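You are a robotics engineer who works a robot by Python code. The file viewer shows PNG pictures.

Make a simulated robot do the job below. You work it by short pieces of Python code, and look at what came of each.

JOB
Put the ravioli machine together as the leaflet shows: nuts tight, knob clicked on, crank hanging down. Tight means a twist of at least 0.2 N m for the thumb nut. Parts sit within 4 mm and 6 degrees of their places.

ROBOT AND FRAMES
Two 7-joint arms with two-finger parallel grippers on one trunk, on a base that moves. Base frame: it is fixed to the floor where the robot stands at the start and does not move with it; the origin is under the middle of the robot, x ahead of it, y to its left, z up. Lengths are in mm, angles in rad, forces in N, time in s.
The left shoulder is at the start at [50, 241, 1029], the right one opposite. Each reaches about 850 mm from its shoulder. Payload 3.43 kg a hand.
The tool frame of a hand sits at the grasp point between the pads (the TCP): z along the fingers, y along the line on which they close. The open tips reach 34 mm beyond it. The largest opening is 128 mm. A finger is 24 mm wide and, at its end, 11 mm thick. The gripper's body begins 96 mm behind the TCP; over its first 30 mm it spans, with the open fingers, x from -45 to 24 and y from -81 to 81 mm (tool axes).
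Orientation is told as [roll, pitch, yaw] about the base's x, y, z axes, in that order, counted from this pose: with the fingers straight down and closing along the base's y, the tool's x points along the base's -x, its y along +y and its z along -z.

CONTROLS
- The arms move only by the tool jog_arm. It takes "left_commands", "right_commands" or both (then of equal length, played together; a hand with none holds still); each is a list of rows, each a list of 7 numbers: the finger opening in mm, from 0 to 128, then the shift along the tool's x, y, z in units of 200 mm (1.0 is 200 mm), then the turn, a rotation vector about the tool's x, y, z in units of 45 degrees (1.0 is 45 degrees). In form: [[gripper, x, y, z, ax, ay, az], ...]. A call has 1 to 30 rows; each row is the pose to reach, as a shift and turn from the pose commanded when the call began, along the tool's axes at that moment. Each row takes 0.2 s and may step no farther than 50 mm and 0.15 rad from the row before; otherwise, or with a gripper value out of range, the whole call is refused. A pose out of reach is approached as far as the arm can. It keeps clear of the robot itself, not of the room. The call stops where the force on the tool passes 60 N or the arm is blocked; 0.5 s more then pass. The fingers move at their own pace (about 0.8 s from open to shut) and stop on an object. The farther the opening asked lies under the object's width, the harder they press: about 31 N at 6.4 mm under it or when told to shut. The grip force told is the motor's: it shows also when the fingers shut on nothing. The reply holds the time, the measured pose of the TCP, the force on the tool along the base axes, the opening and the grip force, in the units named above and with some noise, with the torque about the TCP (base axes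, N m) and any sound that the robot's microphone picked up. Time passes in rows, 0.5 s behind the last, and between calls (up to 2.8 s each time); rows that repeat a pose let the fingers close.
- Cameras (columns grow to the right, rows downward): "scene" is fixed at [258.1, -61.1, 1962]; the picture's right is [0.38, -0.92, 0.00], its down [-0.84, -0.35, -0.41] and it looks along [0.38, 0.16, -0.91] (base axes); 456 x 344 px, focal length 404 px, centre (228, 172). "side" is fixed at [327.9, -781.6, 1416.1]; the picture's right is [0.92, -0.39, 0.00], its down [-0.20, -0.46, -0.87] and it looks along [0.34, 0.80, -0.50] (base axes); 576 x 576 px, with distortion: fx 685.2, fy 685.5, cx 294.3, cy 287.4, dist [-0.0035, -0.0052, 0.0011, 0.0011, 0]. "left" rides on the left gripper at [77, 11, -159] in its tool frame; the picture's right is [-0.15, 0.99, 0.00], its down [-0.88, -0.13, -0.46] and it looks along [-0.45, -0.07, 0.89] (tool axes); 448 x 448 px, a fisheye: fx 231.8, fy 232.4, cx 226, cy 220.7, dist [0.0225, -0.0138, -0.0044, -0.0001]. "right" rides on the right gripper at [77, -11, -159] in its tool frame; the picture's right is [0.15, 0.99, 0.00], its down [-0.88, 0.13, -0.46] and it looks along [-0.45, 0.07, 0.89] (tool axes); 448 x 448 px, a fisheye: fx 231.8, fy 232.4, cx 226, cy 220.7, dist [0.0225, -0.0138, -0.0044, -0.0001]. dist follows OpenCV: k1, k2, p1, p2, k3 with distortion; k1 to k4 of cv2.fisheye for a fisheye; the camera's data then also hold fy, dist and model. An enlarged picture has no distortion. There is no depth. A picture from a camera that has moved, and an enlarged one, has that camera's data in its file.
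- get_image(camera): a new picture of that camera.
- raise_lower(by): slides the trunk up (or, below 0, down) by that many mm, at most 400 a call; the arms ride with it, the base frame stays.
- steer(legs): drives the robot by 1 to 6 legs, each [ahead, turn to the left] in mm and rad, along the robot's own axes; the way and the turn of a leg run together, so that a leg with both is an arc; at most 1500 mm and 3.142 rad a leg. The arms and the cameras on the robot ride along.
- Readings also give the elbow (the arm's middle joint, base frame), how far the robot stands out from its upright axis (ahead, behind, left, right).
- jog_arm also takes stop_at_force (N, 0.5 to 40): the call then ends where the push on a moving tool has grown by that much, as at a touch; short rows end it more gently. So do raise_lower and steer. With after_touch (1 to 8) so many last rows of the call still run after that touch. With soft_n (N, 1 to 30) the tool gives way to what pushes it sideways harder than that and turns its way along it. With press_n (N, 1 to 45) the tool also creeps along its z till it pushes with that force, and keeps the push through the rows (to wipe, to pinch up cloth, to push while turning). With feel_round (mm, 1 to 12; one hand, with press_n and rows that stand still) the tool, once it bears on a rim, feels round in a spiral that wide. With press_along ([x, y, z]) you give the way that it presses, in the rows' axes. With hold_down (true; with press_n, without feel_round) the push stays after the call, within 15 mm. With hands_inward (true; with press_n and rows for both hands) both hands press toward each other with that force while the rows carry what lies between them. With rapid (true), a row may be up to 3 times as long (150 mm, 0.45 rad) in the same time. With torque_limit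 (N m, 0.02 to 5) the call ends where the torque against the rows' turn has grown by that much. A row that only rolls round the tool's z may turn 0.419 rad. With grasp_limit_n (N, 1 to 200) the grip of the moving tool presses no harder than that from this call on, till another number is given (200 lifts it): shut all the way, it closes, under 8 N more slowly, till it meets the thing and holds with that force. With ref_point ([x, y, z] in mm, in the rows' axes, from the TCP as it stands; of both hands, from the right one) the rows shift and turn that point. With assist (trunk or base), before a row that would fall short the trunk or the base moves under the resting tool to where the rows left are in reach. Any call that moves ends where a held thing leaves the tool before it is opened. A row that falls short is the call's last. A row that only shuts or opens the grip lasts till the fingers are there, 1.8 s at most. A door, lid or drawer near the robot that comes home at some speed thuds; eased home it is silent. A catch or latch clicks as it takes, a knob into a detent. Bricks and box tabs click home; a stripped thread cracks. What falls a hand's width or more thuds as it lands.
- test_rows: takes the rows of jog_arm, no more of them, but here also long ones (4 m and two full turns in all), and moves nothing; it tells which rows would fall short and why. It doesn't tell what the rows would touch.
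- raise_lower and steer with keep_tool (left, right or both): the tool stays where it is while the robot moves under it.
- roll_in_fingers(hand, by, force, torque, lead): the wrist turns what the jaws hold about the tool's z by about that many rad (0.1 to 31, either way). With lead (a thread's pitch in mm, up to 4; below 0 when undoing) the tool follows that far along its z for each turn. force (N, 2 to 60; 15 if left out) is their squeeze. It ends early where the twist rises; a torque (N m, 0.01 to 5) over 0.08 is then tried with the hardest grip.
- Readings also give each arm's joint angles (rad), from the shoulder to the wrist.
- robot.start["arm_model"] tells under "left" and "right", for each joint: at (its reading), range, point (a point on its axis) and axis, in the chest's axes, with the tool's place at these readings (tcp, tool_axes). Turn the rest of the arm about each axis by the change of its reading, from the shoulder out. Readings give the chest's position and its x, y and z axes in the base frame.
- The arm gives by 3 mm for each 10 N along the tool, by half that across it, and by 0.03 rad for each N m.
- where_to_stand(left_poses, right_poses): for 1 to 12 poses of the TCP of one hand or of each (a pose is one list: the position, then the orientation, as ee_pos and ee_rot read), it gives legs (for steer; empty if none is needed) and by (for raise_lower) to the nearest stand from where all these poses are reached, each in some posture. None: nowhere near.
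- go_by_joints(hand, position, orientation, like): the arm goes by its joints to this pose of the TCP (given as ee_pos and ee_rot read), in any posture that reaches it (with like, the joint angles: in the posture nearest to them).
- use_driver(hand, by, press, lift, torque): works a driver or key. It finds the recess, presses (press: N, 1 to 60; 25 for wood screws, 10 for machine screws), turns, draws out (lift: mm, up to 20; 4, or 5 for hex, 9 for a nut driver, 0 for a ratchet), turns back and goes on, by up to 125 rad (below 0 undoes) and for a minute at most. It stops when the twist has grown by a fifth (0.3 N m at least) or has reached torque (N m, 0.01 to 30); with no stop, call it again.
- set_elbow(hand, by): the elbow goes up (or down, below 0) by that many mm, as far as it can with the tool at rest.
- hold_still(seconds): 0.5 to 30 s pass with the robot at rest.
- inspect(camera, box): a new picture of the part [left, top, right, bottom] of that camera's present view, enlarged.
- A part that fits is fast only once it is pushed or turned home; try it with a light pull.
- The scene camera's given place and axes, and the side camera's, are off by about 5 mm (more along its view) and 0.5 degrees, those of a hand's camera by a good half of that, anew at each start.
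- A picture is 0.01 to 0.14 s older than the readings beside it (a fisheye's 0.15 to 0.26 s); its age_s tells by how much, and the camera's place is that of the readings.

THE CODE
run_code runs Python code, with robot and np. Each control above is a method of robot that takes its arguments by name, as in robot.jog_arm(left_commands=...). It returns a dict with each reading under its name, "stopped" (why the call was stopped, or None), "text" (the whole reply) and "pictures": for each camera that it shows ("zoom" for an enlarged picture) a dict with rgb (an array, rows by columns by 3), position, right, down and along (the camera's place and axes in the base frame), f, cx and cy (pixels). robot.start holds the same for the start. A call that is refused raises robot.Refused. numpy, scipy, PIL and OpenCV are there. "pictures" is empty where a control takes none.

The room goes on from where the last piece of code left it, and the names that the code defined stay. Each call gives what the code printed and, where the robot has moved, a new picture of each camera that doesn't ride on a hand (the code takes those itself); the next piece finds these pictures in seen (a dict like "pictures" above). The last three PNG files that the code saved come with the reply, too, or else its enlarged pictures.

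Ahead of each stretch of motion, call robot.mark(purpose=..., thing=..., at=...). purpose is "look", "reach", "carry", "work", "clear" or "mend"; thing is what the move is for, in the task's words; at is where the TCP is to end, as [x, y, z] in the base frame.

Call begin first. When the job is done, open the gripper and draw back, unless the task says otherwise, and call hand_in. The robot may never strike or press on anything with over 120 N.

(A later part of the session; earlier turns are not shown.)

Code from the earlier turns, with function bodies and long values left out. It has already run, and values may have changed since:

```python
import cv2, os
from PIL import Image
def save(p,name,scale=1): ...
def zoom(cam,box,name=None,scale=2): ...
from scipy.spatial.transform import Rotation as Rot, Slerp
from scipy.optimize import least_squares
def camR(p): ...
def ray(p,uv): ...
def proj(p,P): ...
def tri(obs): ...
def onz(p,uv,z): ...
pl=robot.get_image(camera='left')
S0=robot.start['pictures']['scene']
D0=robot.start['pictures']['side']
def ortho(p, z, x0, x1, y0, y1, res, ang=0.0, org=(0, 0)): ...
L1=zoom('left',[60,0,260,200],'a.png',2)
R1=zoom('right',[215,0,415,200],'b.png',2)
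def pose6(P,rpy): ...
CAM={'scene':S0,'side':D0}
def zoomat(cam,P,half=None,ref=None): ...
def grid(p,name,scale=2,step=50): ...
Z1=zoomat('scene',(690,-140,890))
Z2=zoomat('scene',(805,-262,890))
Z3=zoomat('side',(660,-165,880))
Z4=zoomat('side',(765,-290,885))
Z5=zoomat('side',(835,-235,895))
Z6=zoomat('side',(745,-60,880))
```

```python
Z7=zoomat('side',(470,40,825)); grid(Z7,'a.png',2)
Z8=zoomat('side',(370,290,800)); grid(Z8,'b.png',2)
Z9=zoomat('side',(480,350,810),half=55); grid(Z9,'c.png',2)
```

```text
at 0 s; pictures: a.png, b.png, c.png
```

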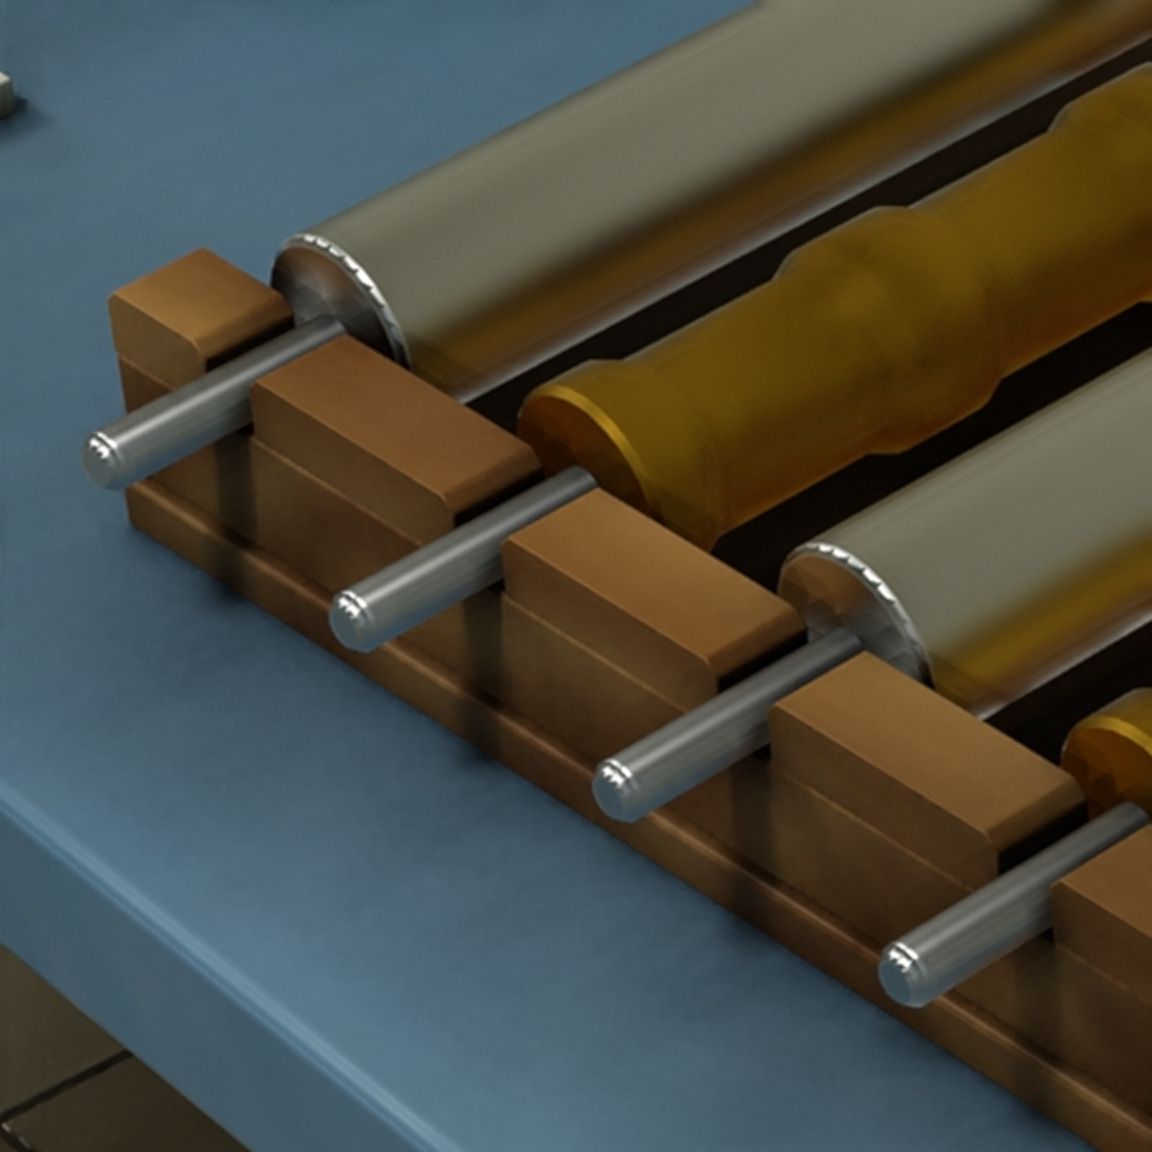

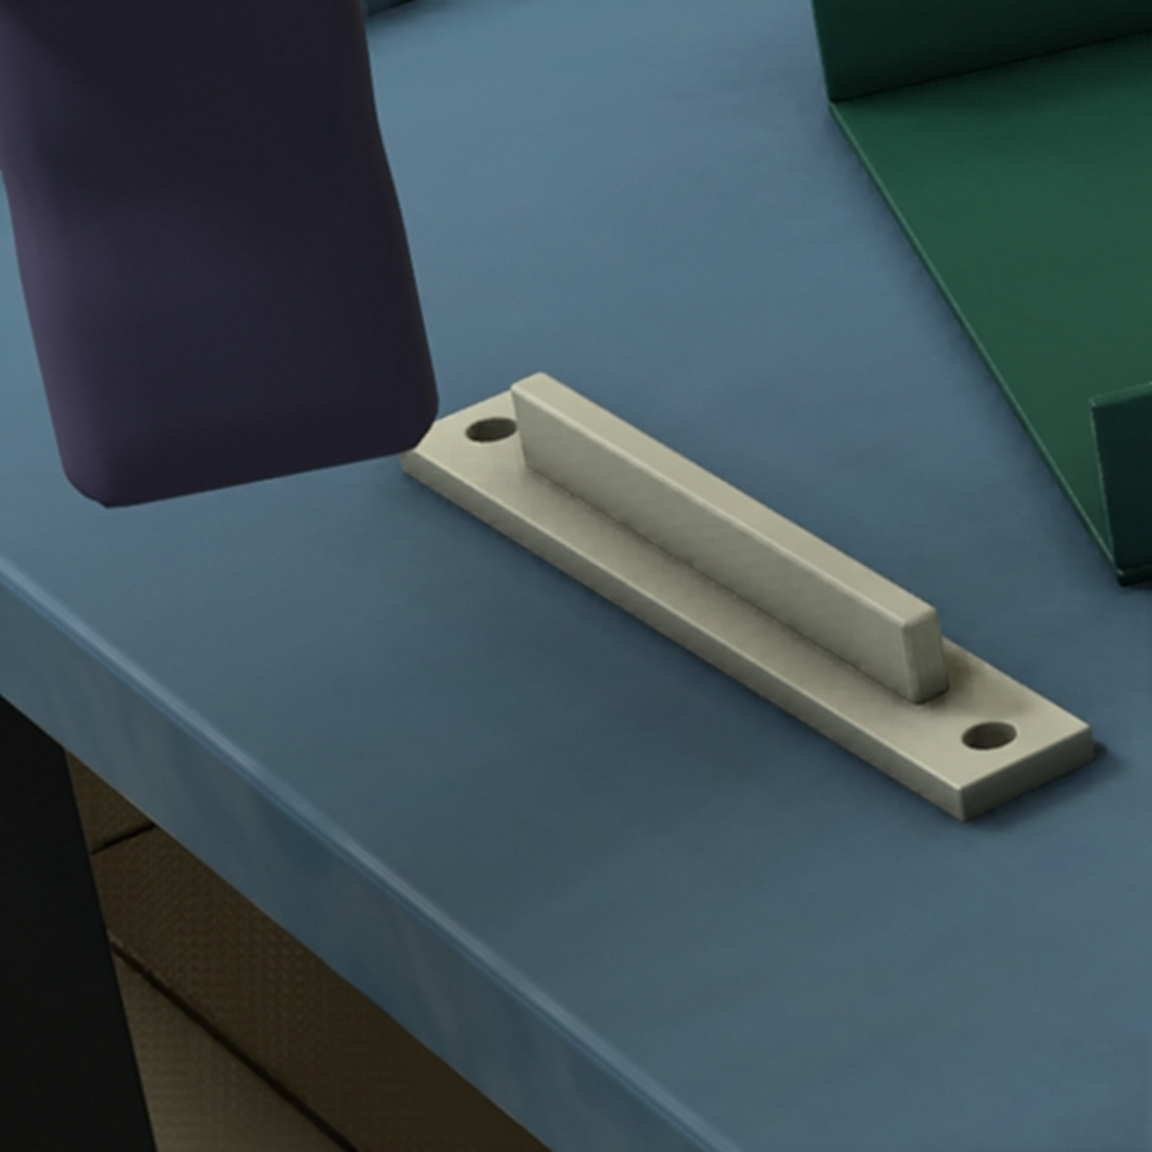

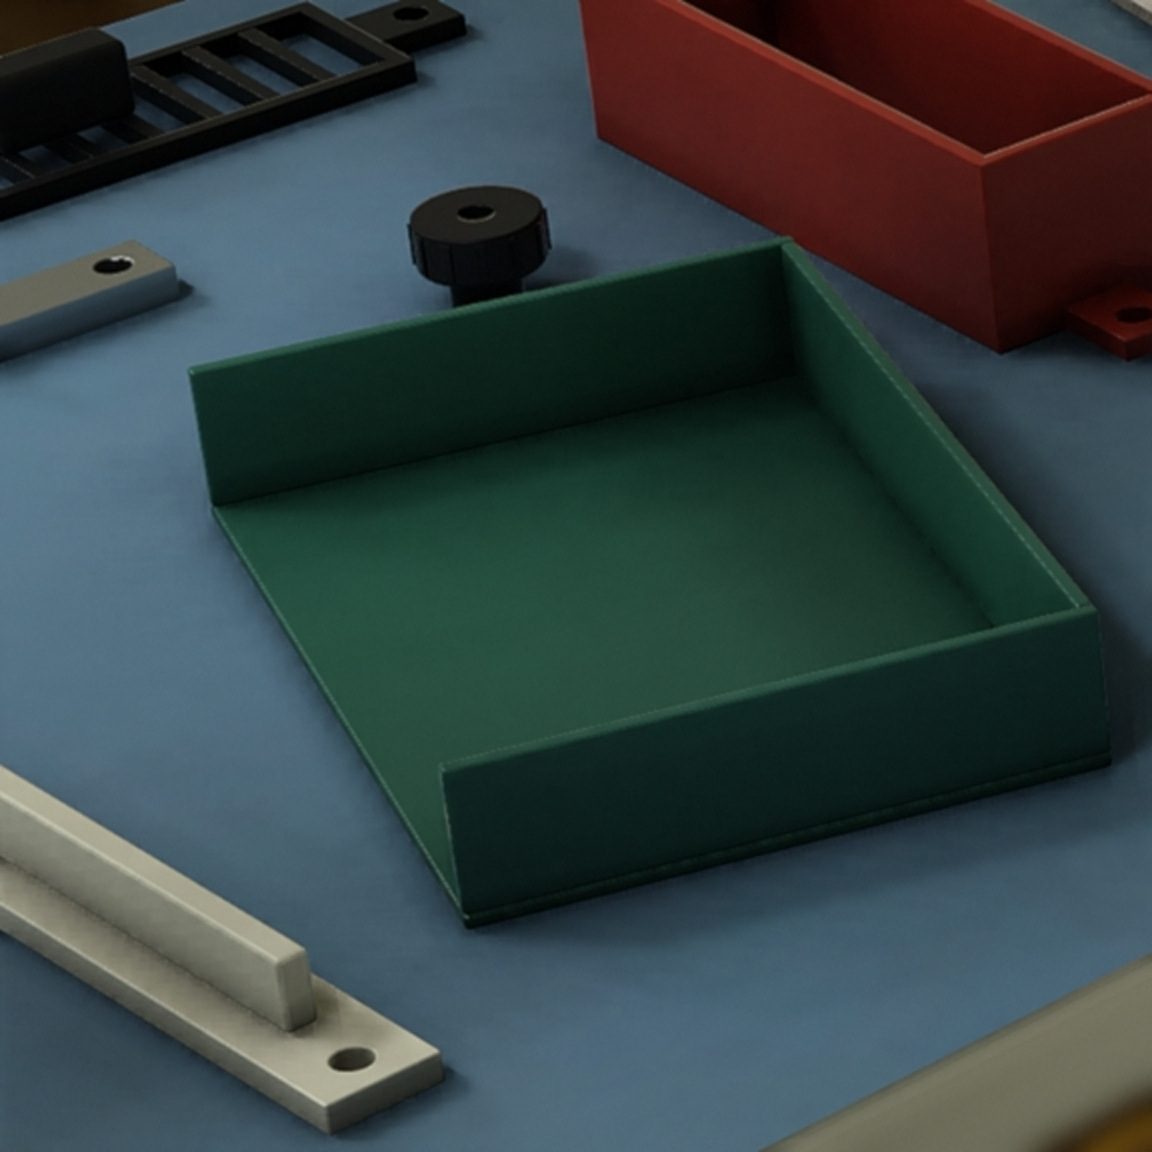

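```python
Z10=zoomat('scene',(540,62,825),half=52); grid(Z10,'a.png',2.5)
Z11=zoomat('scene',(810,110,805),half=45); grid(Z11,'b.png',2.5)
Z12=zoomat('scene',(975,-50,800),half=45); grid(Z12,'c.png',2.5)
```

```text
at 0 s; pictures: a.png, b.png, c.png
```

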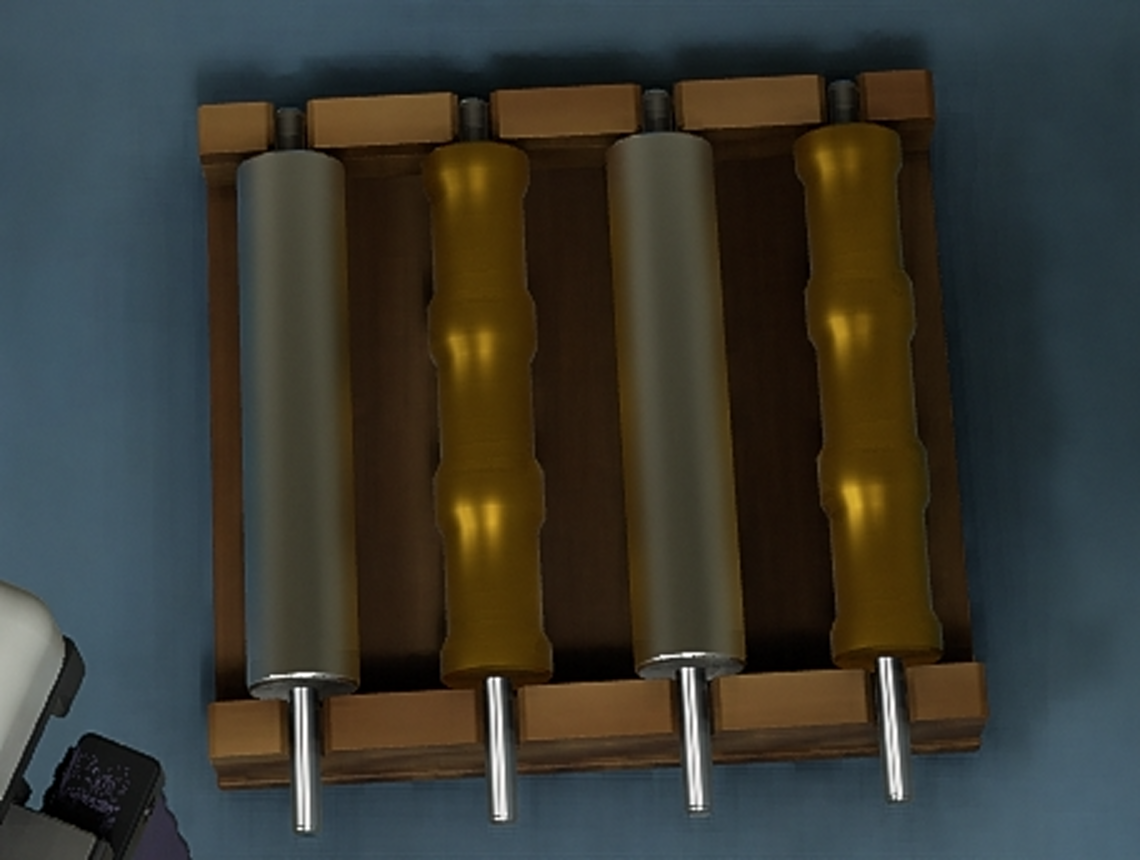

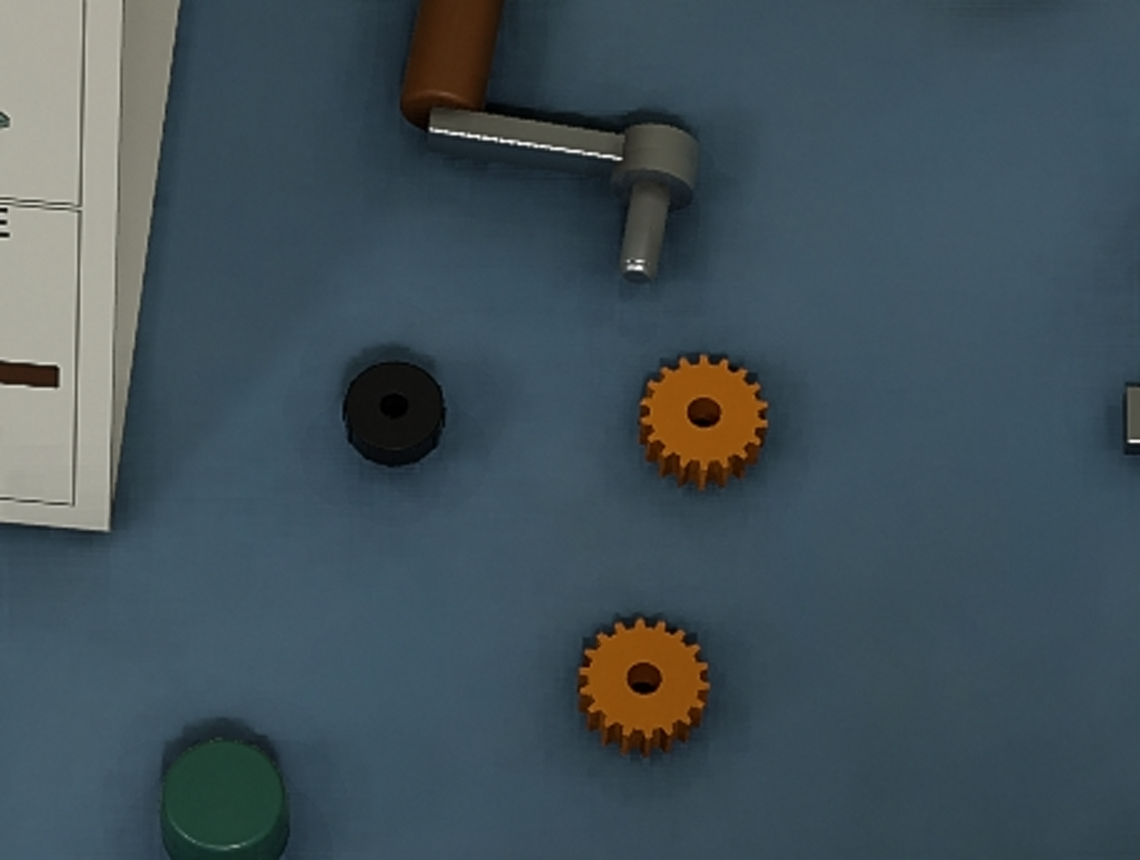

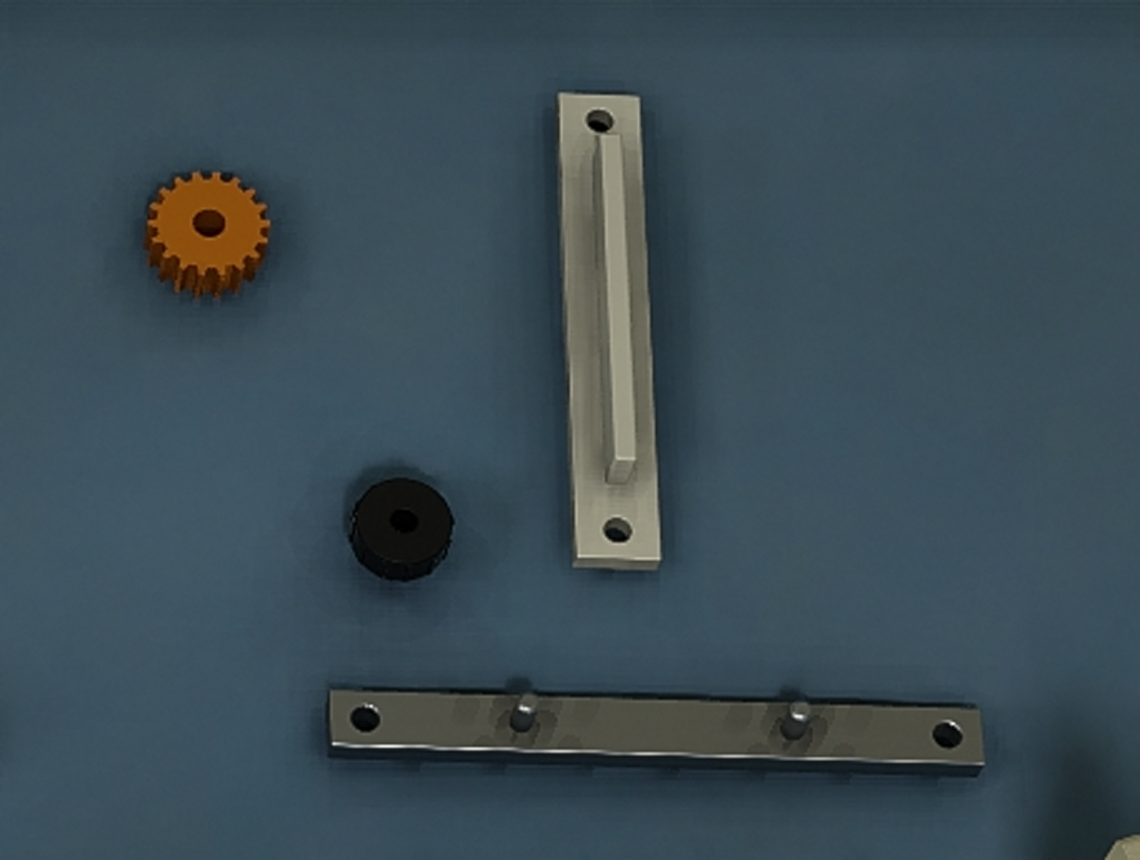

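```python
Z13=zoomat('left',(370,290,800)); grid(Z13,'a.png',2)
Z14=zoomat('left',(480,70,825),half=45); grid(Z14,'b.png',2)
Z15=zoomat('right',(490,-40,825),half=60); grid(Z15,'c.png',2)
for z in (Z13,Z14,Z15): print(z['f'],z['cx'],z['cy'],z['along'])
```

```text
1129.9 -157.9 608.4 [ 0.45 -0.07 -0.89]
1112.6 330.4 268.2 [ 0.45 -0.07 -0.89]
790.4 49.7 214.8 [ 0.45  0.07 -0.89]
at 0 s; pictures: a.png, b.png, c.png
```

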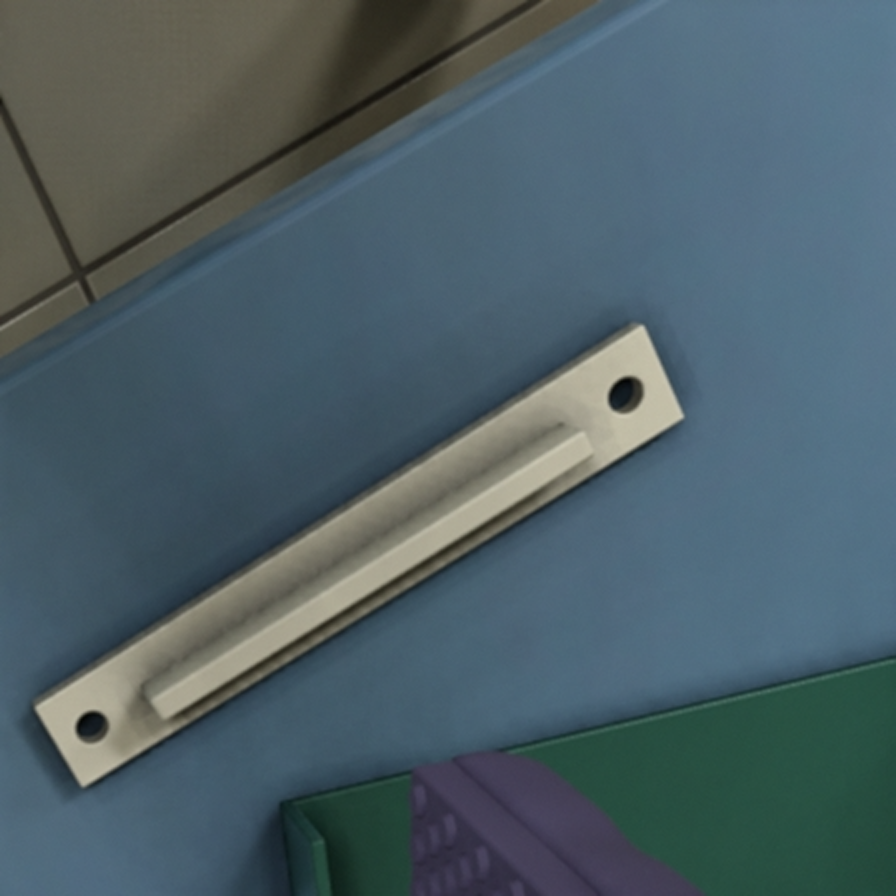

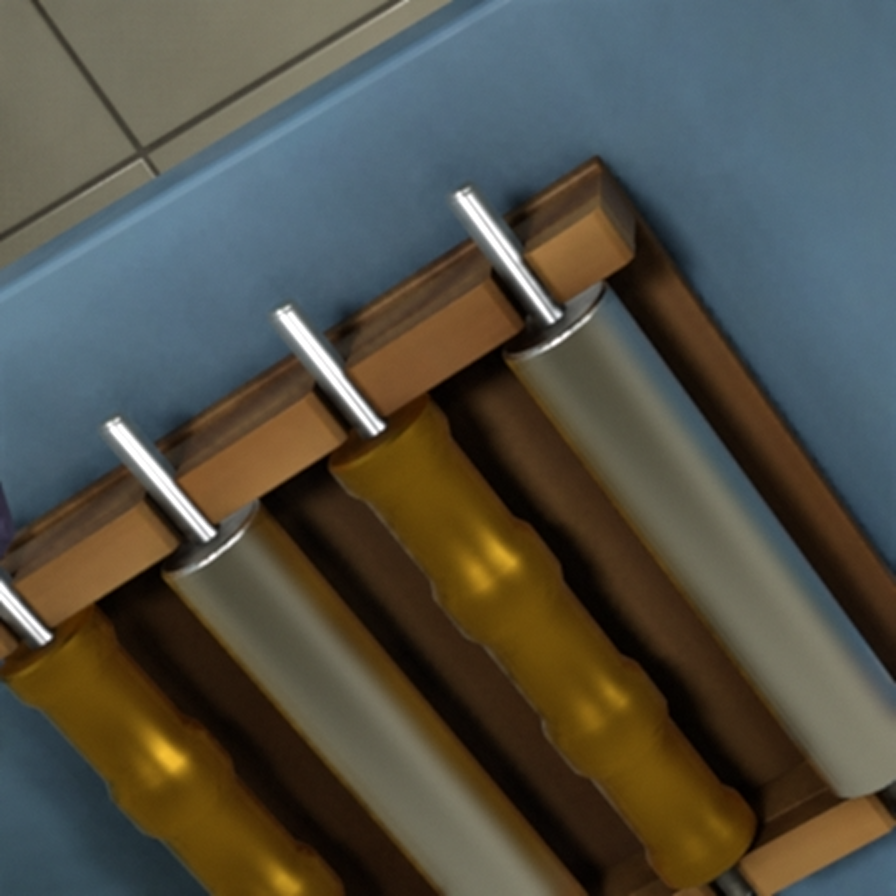

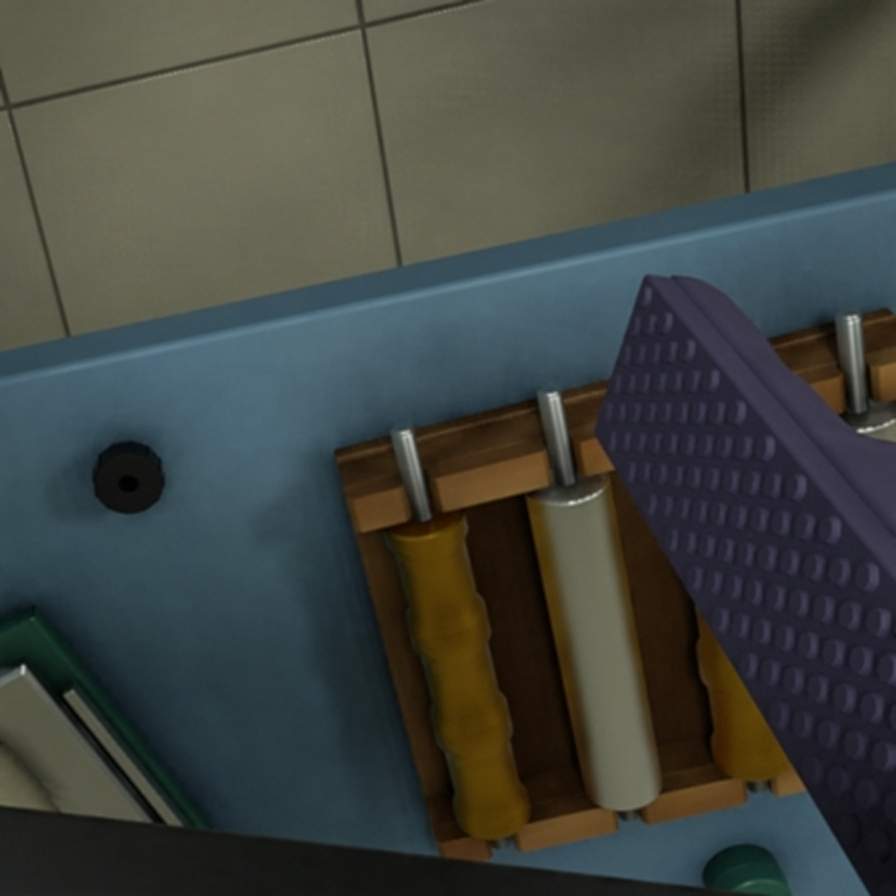

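```python
Z16=zoomat('scene',(500,545,805),half=52); grid(Z16,'a.png',2.5)
Z17=zoomat('left',(420,510,800),half=45); grid(Z17,'b.png',2)
Z18=zoomat('side',(560,-150,805)); grid(Z18,'c.png',2)
```

```text
at 0 s; pictures: a.png, b.png, c.png
```

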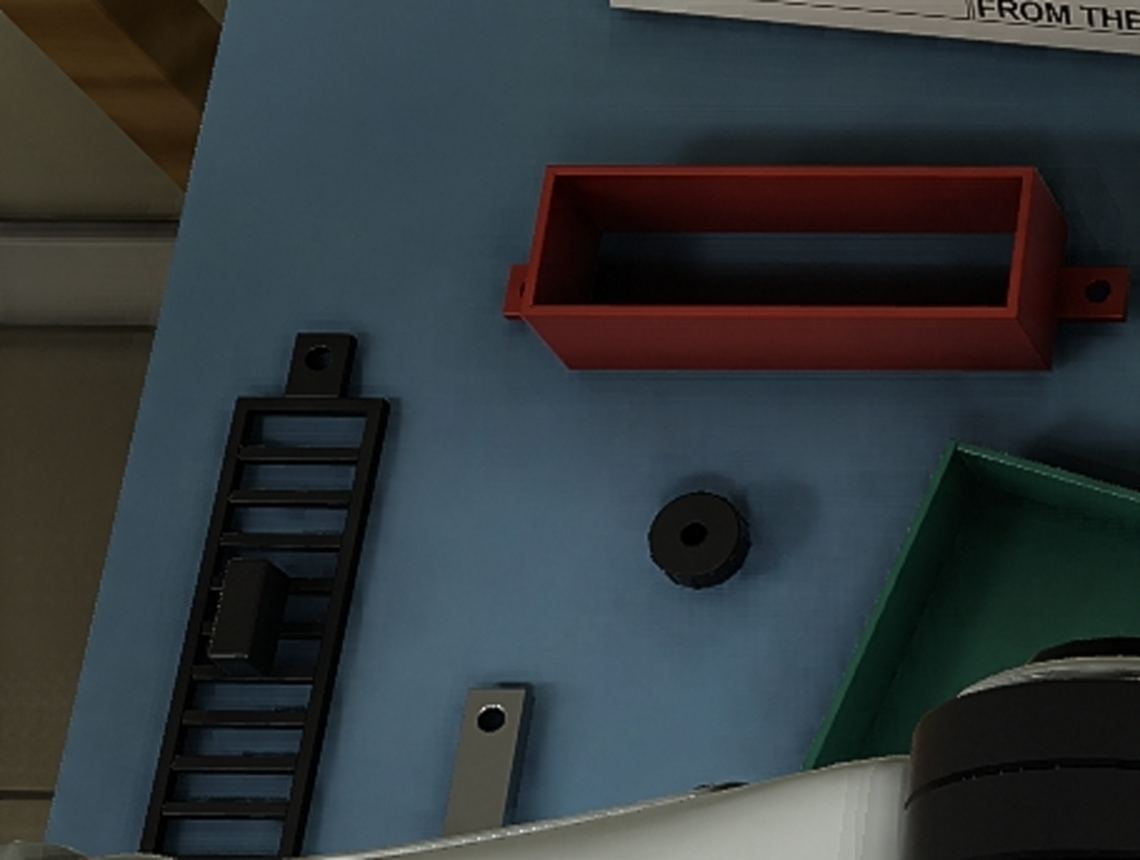

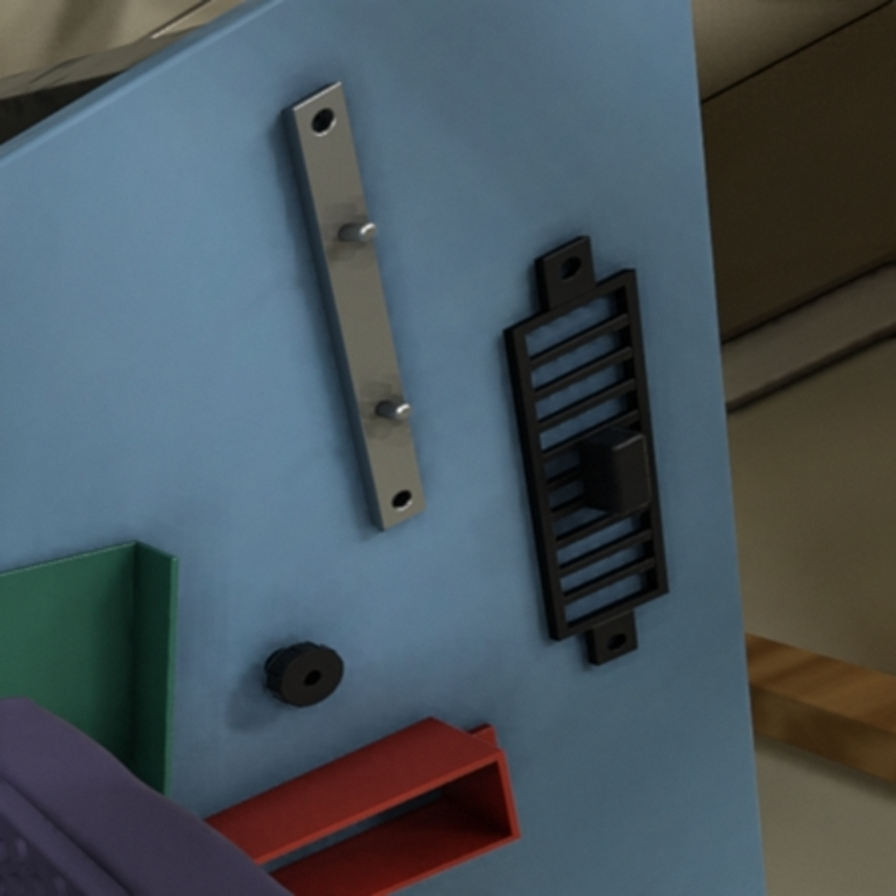

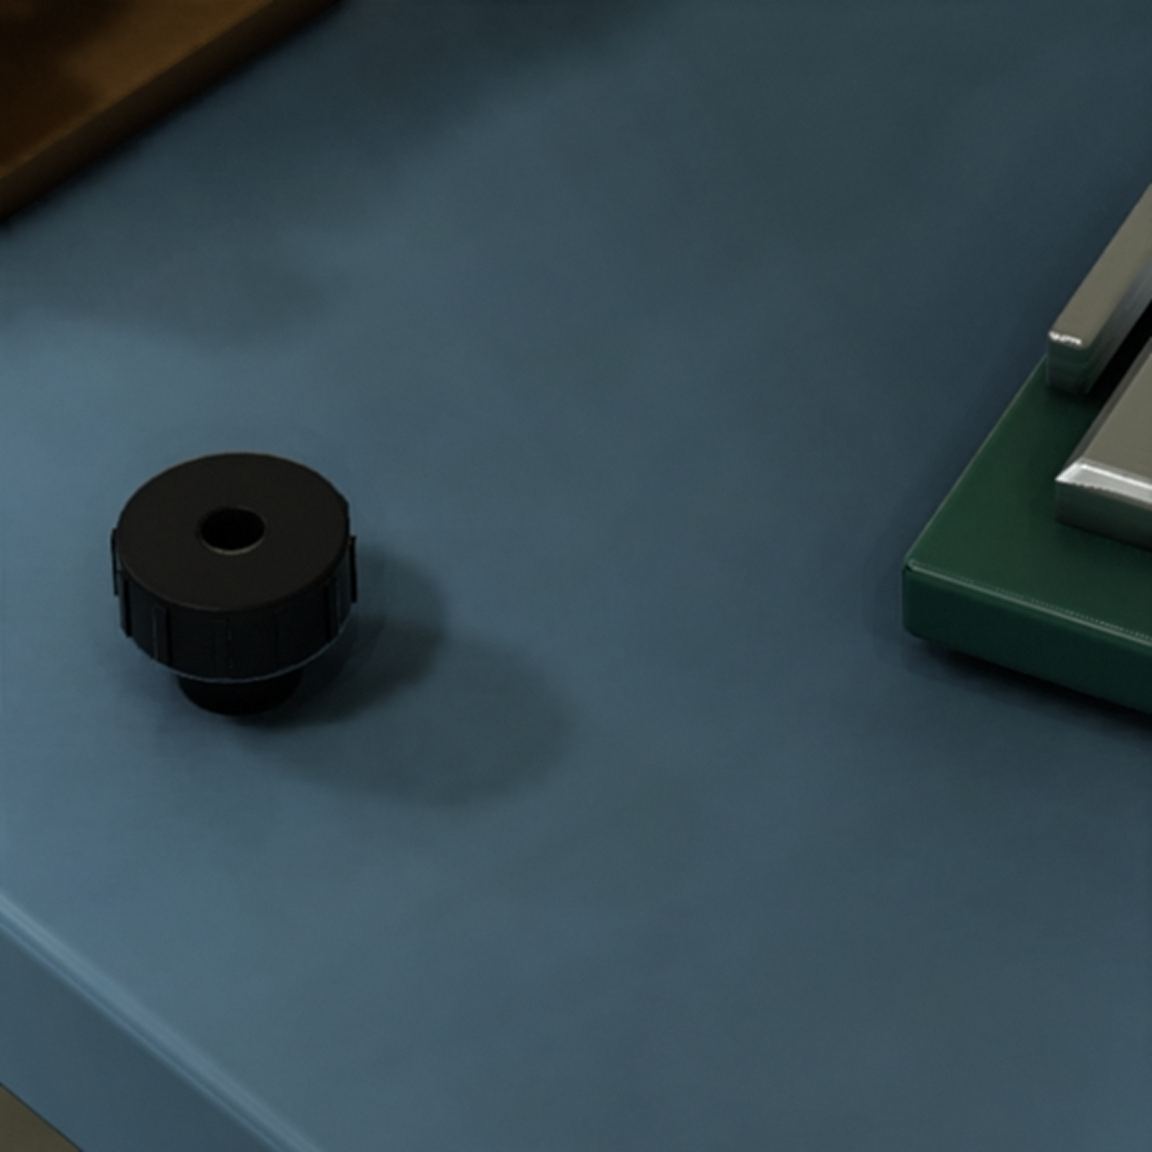

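```python
Z19=zoomat('scene',(580,-150,805)); grid(Z19,'a.png',2.5)
Z20=zoomat('side',(985,-5,800),half=55); grid(Z20,'b.png',2)
Z21=zoomat('side',(545,545,810),half=55); grid(Z21,'c.png',2)
```

```text
at 0 s; pictures: a.png, b.png, c.png
```

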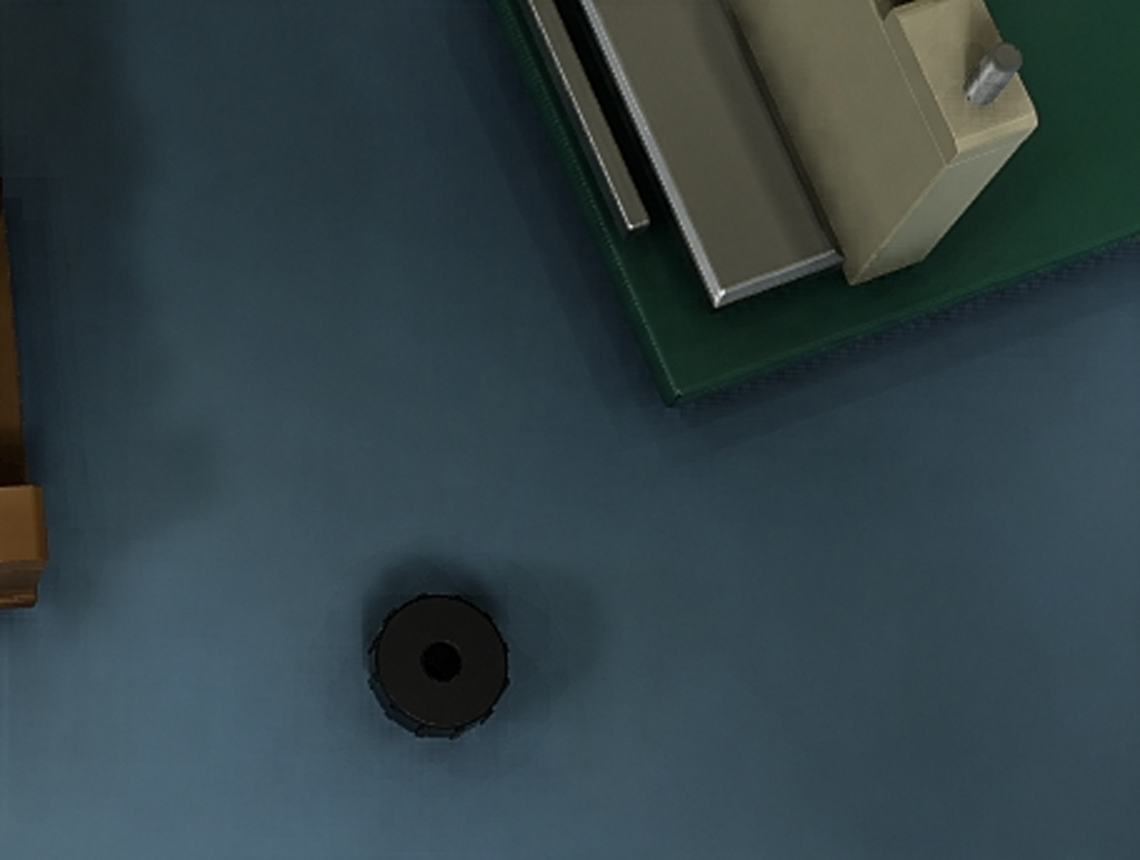

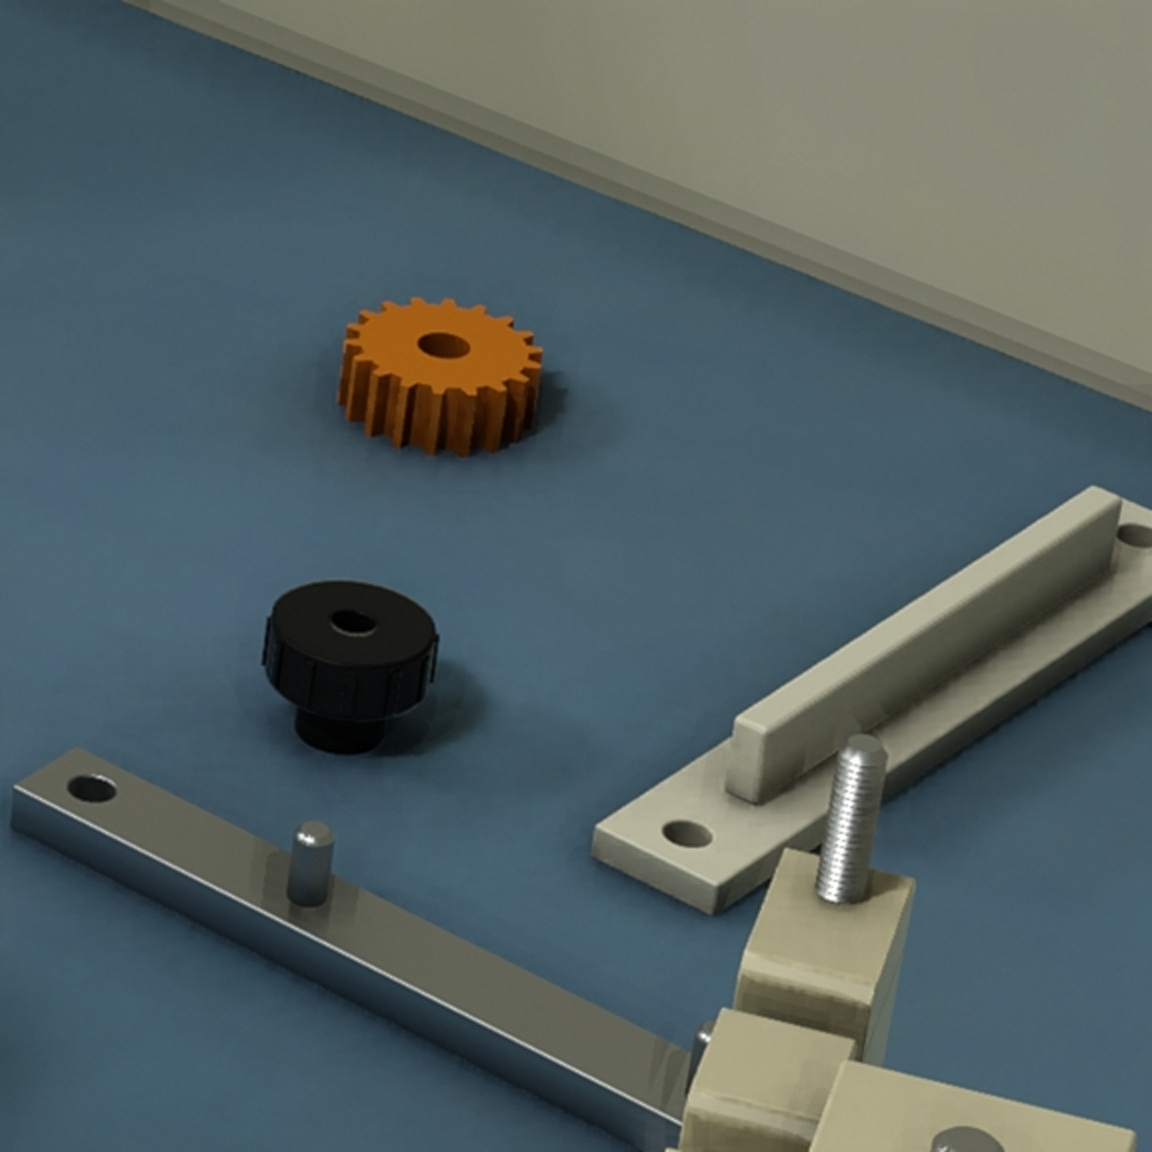

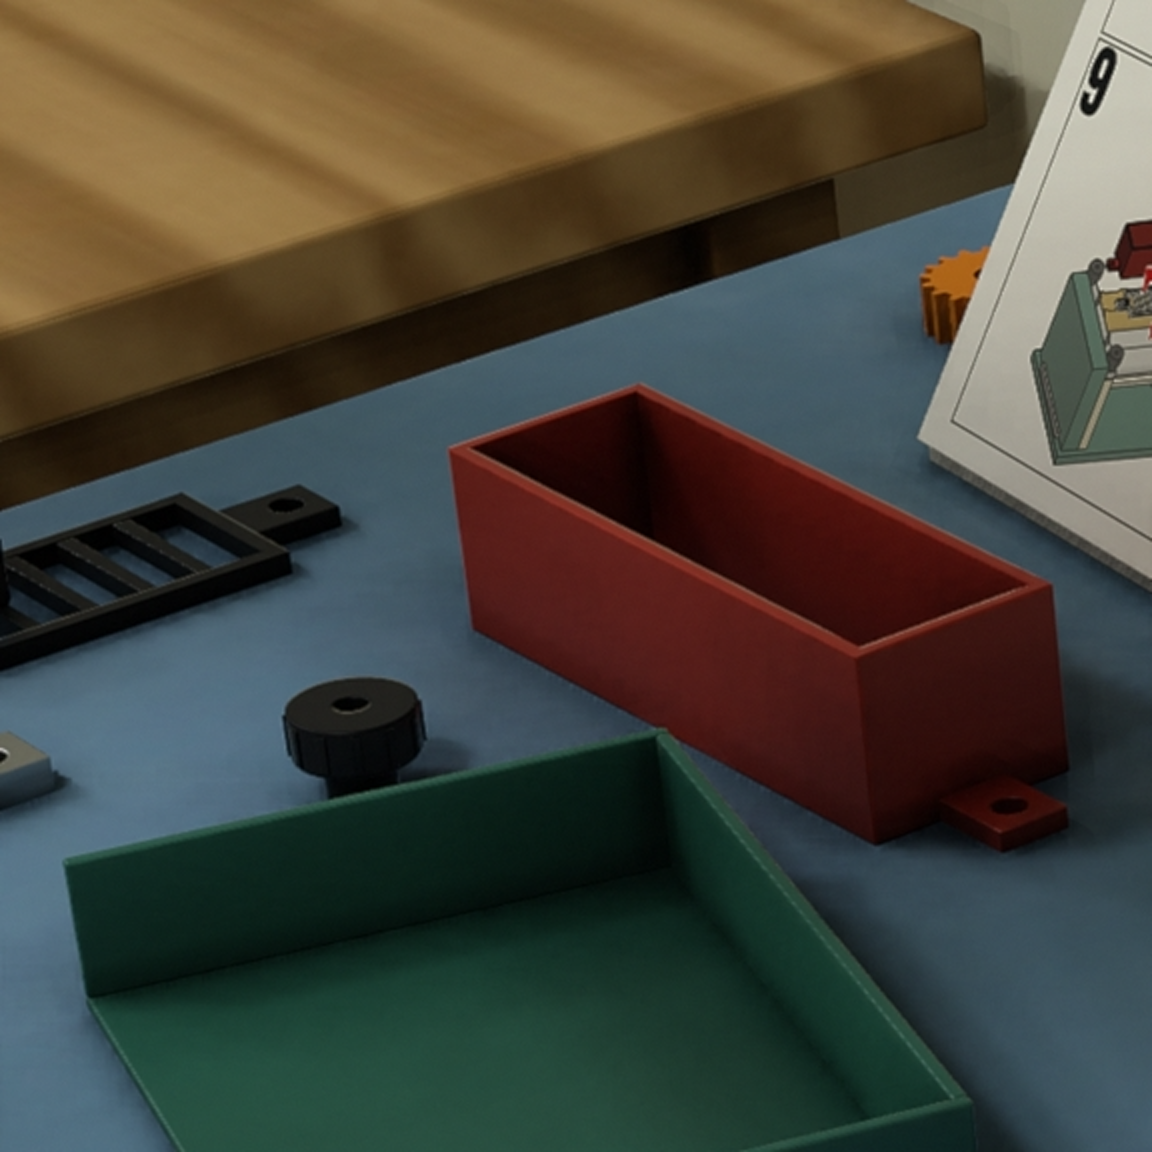

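```python
PAR={}; PRI={}; PT={}; OBS=[]; XR=[]
def par(n,v,s=None):
    PAR[n]=np.atleast_1d(np.array(v,float)).copy()
    if s is not None: PRI[n]=(PAR[n].copy(),np.array(s,float))
for c in ('scene','side'): par('c_'+c,np.zeros(6),[5,5,8,.009,.009,.009])
for c in ('left','right'): par('c_'+c,np.zeros(6),[2.5,2.5,3,.005,.005,.005])
def pkey(p,cam): return 'n_%s_%.1f_%.1f_%.1f'%(cam,*p['position'])
def cor(p,cam,Q=None):
    Q=Q or PAR
    d=Q['c_'+cam].copy(); k=pkey(p,cam)
    if k in Q: d=d+Q[k]
    R=camR(p); q=dict(p); q['position']=np.array(p['position'])+R@d[:3]; R2=R@Rot.from_rotvec(d[3:]).as_matrix()
    q['right'],q['down'],q['along']=R2.T
    return q
def ob(p,cam,scale,d,sig=0.7):
    pp={a:b for a,b in p.items() if a!='rgb'}
    if cam in('left','right') and pkey(p,cam) not in PAR: par(pkey(p,cam),np.zeros(6),[.35,.35,.35,.0015,.0015,.0015])
    for n,uv in d.items(): OBS.append((pp,cam,n,np.array(uv,float)/scale,sig))
def fp(n,xy,zg):
    par('p_'+n,xy); PT[n]=lambda Q,n=n,zg=zg:np.array([*Q['p_'+n],Q['zt'][0]+Q[zg][0]])
par('zt',797)
for g,v in dict(h0=0,hgear=13,hnut=22,hscr=5,hbar=8,htip=35,hguard=5,hhop=50,hcov=35,hcr=12).items(): par(g,v,1e-3 if g=='h0' else 20)
par('M',[746.5,-200.3,np.radians(-48)])
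def MP(r,b,z,Q=None,M='M'):
    Q=Q or PAR; x,y,a=Q[M]; return np.array([x+r*np.cos(a)-b*np.sin(a),y+r*np.sin(a)+b*np.cos(a),Q['zt'][0]+z])
par('stud',[81,74,130],20); par('pin',[63,34,73],20); par('peg',[107,0,127],20); par('box',[90,125,-27,27,116],20)
for n,(sr,sb) in dict(FL=(-1,-1),BL=(-1,1),FR=(1,-1),BR=(1,1)).items():
    PT['stud'+n]=lambda Q,sr=sr,sb=sb:MP(sr*Q['stud'][0],sb*Q['stud'][1],Q['stud'][2],Q)
    PT['pin'+n]=lambda Q,sr=sr,sb=sb:MP(sr*Q['pin'][0],sb*Q['pin'][1],Q['pin'][2],Q)
    PT['box'+n]=lambda Q,sr=sr,sb=sb:MP(Q['box'][(sr+1)//2],Q['box'][2+(sb+1)//2],Q['box'][4],Q)
PT['peg']=lambda Q:MP(*Q['peg'],Q)
for n,xy,g in [('gear1',(756,67),'hgear'),('gear2',(831,80),'hgear'),('gear3',(993,60),'hgear'),('nutA',(797,152),'hnut'),('nutB',(525,-139),'hnut'),('nutC',(485,496),'hnut'),('nutD',(928,-18),'hnut'),
 ('sFn',(955,-70),'hscr'),('sFf',(1075,-27),'hscr'),('sNl',(340,350),'hscr'),('sNr',(390,230),'hscr'),('b1l',(877,-27),'hbar'),('b1r',(930,-165),'hbar'),('b2f',(400,520),'hbar'),
 ('t1',(420,90),'htip'),('t2',(440,45),'htip'),('t3',(460,0),'htip'),('t4',(480,-45),'htip'),('gf',(490,620),'hguard'),('hopr',(600,430),'hguard'),('hopNL',(520,560),'hhop'),('hopFL',(560,580),'hhop'),('hopNR',(570,440),'hhop'),('hopFR',(610,450),'hhop'),('crtip',(860,110),'hcr'),('hopNRb',(570,440),'h0'),('hopNLb',(520,560),'h0'),('covFL',(530,430),'hcov'),('covNL',(410,430),'hcov')]: fp(n,xy,g)
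ob(Z1,'scene',2.5,dict(studBL=(453,9),studFL=(797,733)))
ob(Z2,'scene',2.5,dict(studBR=(439,47),studFR=(815,743),peg=(744,346),pinBR=(366,368),pinFR=(529,682),boxBR=(729,218),boxFR=(870,474),boxFL=(708,531),boxBL=(575,270)))
ob(Z3,'side',2,dict(studFL=(502,384),pinFL=(786,658),pinBL=(1000,315)))
ob(Z4,'side',2,dict(studFR=(598,395),pinFR=(432,558),pinBR=(587,176),peg=(1028,51),boxFR=(1120,353),boxFL=(773,264)))
ob(Z5,'side',2,dict(studBR=(655,157),peg=(774,616),boxBR=(966,602),boxBL=(635,520),sFn=(452,260),nutD=(69,16)))
ob(Z6,'side',2,dict(studBL=(754,349),nutA=(203,148),gear1=(186,543),gear2=(628,388),crtip=(716,251)))
ob(Z11,'scene',2.5,dict(nutA=(394,405),gear2=(704,411),gear1=(644,677),crtip=(637,274)))
ob(Z12,'scene',2.5,dict(gear3=(209,222),nutD=(404,520),sFf=(600,120),sFn=(618,530),b1l=(366,717),b1r=(948,734)))
ob(Z7,'side',2,dict(t1=(99,465),t2=(349,626),t3=(613,795),t4=(899,982)),1.2)
ob(Z10,'scene',2.5,dict(t1=(306,832),t2=(502,822),t3=(698,812),t4=(899,801)),1.2)
ob(Z8,'side',2,dict(sNl=(491,430),sNr=(989,735)))
ob(Z13,'left',2,dict(sNl=(626,394),sNr=(92,726)))
ob(Z14,'left',2,dict(t1=(461,192),t2=(281,311),t3=(110,423)),1.2)
ob(Z15,'right',2,dict(t4=(402,433),t3=(549,394),t1=(848,317),nutB=(129,483)),1.2)
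ob(Z9,'side',2,dict(nutC=(477,212),b2f=(113,265),gf=(410,13),covFL=(791,236),covNL=(189,368)))
ob(Z16,'scene',2.5,dict(nutC=(694,533),b2f=(491,718),gf=(318,357),hopr=(1098,291),hopNL=(524,316),hopFL=(547,165),hopNR=(1018,317),hopFR=(1035,167),hopNRb=(1051,370),hopNLb=(569,369),covFL=(953,440)))
ob(Z17,'left',2,dict(nutC=(312,678),b2f=(402,499),gf=(617,642),hopNL=(503,751),hopFL=(520,836),hopNLb=(431,716),covNL=(179,557)))
ob(Z18,'side',2,dict(nutB=(232,529))); ob(Z19,'scene',2.5,dict(nutB=(442,662),studFL=(1007,56)))
ob(Z20,'side',2,dict(gear3=(444,345),nutD=(353,621),b1l=(92,788),sFn=(687,833),sFf=(1137,535)))
ob(Z21,'side',2,dict(gf=(287,505),hopr=(1009,805),hopNL=(449,449),hopFL=(638,383),hopNR=(858,658),hopFR=(1052,585),hopNRb=(877,844),hopNLb=(473,629)))
def fastproj(p,R,pos,X):
    c=R.T@(X-pos); return np.array([p['cx']+p['f']*c[0]/c[2],p['cy']+p['f']*c[1]/c[2]])
def BA(verbose=True,thr=2.0):
    names=list(PAR); sizes=[len(PAR[n]) for n in names]; off=np.cumsum([0]+sizes)
    x0=np.concatenate([PAR[n] for n in names])
    Rs=[camR(o[0]) for o in OBS]; keys=[pkey(o[0],o[1]) for o in OBS]
    def un(x): return {n:x[off[i]:off[i+1]] for i,n in enumerate(names)}
    def res(x):
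        Q=un(x); out=[]; cc={}; pc={}
        for o,R,k in zip(OBS,Rs,keys):
            p,cam,n,uv,s=o
            if k not in cc:
                d=Q['c_'+cam]+(Q[k] if k in Q else 0); cc[k]=(R@cv2.Rodrigues(d[3:].copy())[0],p['position']+R@d[:3])
            if n not in pc: pc[n]=PT[n](Q)
            out.append((fastproj(p,*cc[k],pc[n])-uv)/s)
        for n,(m,s) in PRI.items(): out.append((Q[n]-m)/s)
        for f in XR: out.append(np.atleast_1d(f(Q)))
        return np.concatenate(out)
    r=least_squares(res,x0,loss='soft_l1',f_scale=2,x_scale='jac',max_nfev=40)
    for n,v in un(r.x).items(): PAR[n]=v.copy()
    global COV; C=np.linalg.pinv(r.jac.T@r.jac); COV={n:np.sqrt(np.diag(C))[off[i]:off[i+1]] for i,n in enumerate(names)}
    e=res(r.x)[:2*len(OBS)].reshape(-1,2)
    if verbose:
        print('rms',np.sqrt((e**2).mean()))
        for o,ee in zip(OBS,e):
            if np.linalg.norm(ee)>thr: print('  big',o[1],o[2],ee)
def show(pre=None):
    for n in PAR:
        if n.startswith('n_'): continue
        if pre and not any(n.startswith(q) for q in pre): continue
        v=PAR[n].copy(); s=COV[n].copy()
        if n.startswith('c_'): v[3:]*=1000; s[3:]*=1000
        if n[0]=='M': v[2]=np.degrees(v[2]); s[2]=np.degrees(s[2])
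        print(n,v,'+-',s)
BA(); show()
```

```text
rms 0.46928727116130925
  big scene boxFL [ 2.12 -0.23]
c_scene [-3.13  0.57 -5.83  0.42  2.39  4.81] +- [2.77 2.72 4.59 1.63 2.25 3.12]
c_side [-0.78 -2.18  2.25  3.68 -5.56 -1.4 ] +- [3.45 2.87 4.65 0.85 2.92 1.7 ]
c_left [-0.22  0.53  2.38 -1.57  0.49  2.81] +- [2.21 2.09 2.44 3.76 3.16 3.21]
c_right [-0.59 -0.39 -0.85  0.03 -1.06 -4.6 ] +- [2.16 2.12 2.43 4.04 4.05 4.3 ]
zt [805.34] +- [4.11]
h0 [0.] +- [0.]
hgear [11.36] +- [0.52]
hnut [19.52] +- [0.5]
hscr [5.44] +- [0.51]
hbar [7.52] +- [0.51]
htip [28.72] +- [0.62]
hguard [4.72] +- [0.48]
hhop [39.48] +- [0.5]
hcov [30.33] +- [0.57]
hcr [10.41] +- [0.62]
M [ 739.44 -200.71  -48.21] +- [3.44 2.7  0.19]
stud [ 80.3   73.19 132.05] +- [0.52 0.49 1.05]
pin [62.36 34.09 76.68] +- [0.41 0.25 0.77]
peg [106.11   0.15 129.67] +- [0.69 0.38 1.07]
box [ 89.02 121.64 -27.69  27.49 117.87] +- [0.59 0.8  0.33 0.34 0.99]
p_gear1 [748.71  66.04] +- [3.57 2.7 ]
p_gear2 [822.9  78.2] +- [3.97 2.86]
p_gear3 [989.19  55.94] +- [4.92 3.19]
p_nutA [791.15 149.63] +- [3.86 3.  ]
p_nutB [ 520.38 -139.75] +- [2.5  2.28]
p_nutC [482.66 491.03] +- [3.11 4.28]
p_nutD [918.84 -20.23] +- [4.48 2.95]
p_sFn [945.13 -71.66] +- [4.59 2.98]
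p_sFf [1062.66  -29.72] +- [5.31 3.28]
p_sNl [358.74 332.63] +- [2.59 3.26]
p_sNr [411.81 219.68] +- [2.47 2.75]
p_b1l [868.03 -28.86] +- [4.19 2.85]
p_b1r [ 919.28 -166.3 ] +- [4.49 3.05]
p_b2f [417.41 520.67] +- [3.05 4.48]
p_t1 [415.72  84.64] +- [2.32 2.37]
p_t2 [436.93  39.61] +- [2.33 2.29]
p_t3 [458.08  -5.25] +- [2.35 2.25]
p_t4 [479.54 -51.44] +- [2.4  2.21]
p_gf [491.34 623.54] +- [3.44 5.2 ]
p_hopr [593.13 429.28] +- [3.34 4.08]
p_hopNL [516.4  557.66] +- [3.35 4.72]
p_hopFL [557.97 575.35] +- [3.52 4.85]
p_hopNR [567.79 431.14] +- [3.25 4.01]
p_hopFR [609.58 448.63] +- [3.43 4.14]
p_crtip [853.31 108.02] +- [4.17 3.01]
p_hopNRb [567.93 432.16] +- [3.26 4.06]
p_hopNLb [516.44 558.53] +- [3.36 4.77]
p_covFL [531.48 434.34] +- [3.13 4.  ]
p_covNL [420.57 423.77] +- [2.84 3.83]
at 0 s; pictures: none, as the robot has not moved
```

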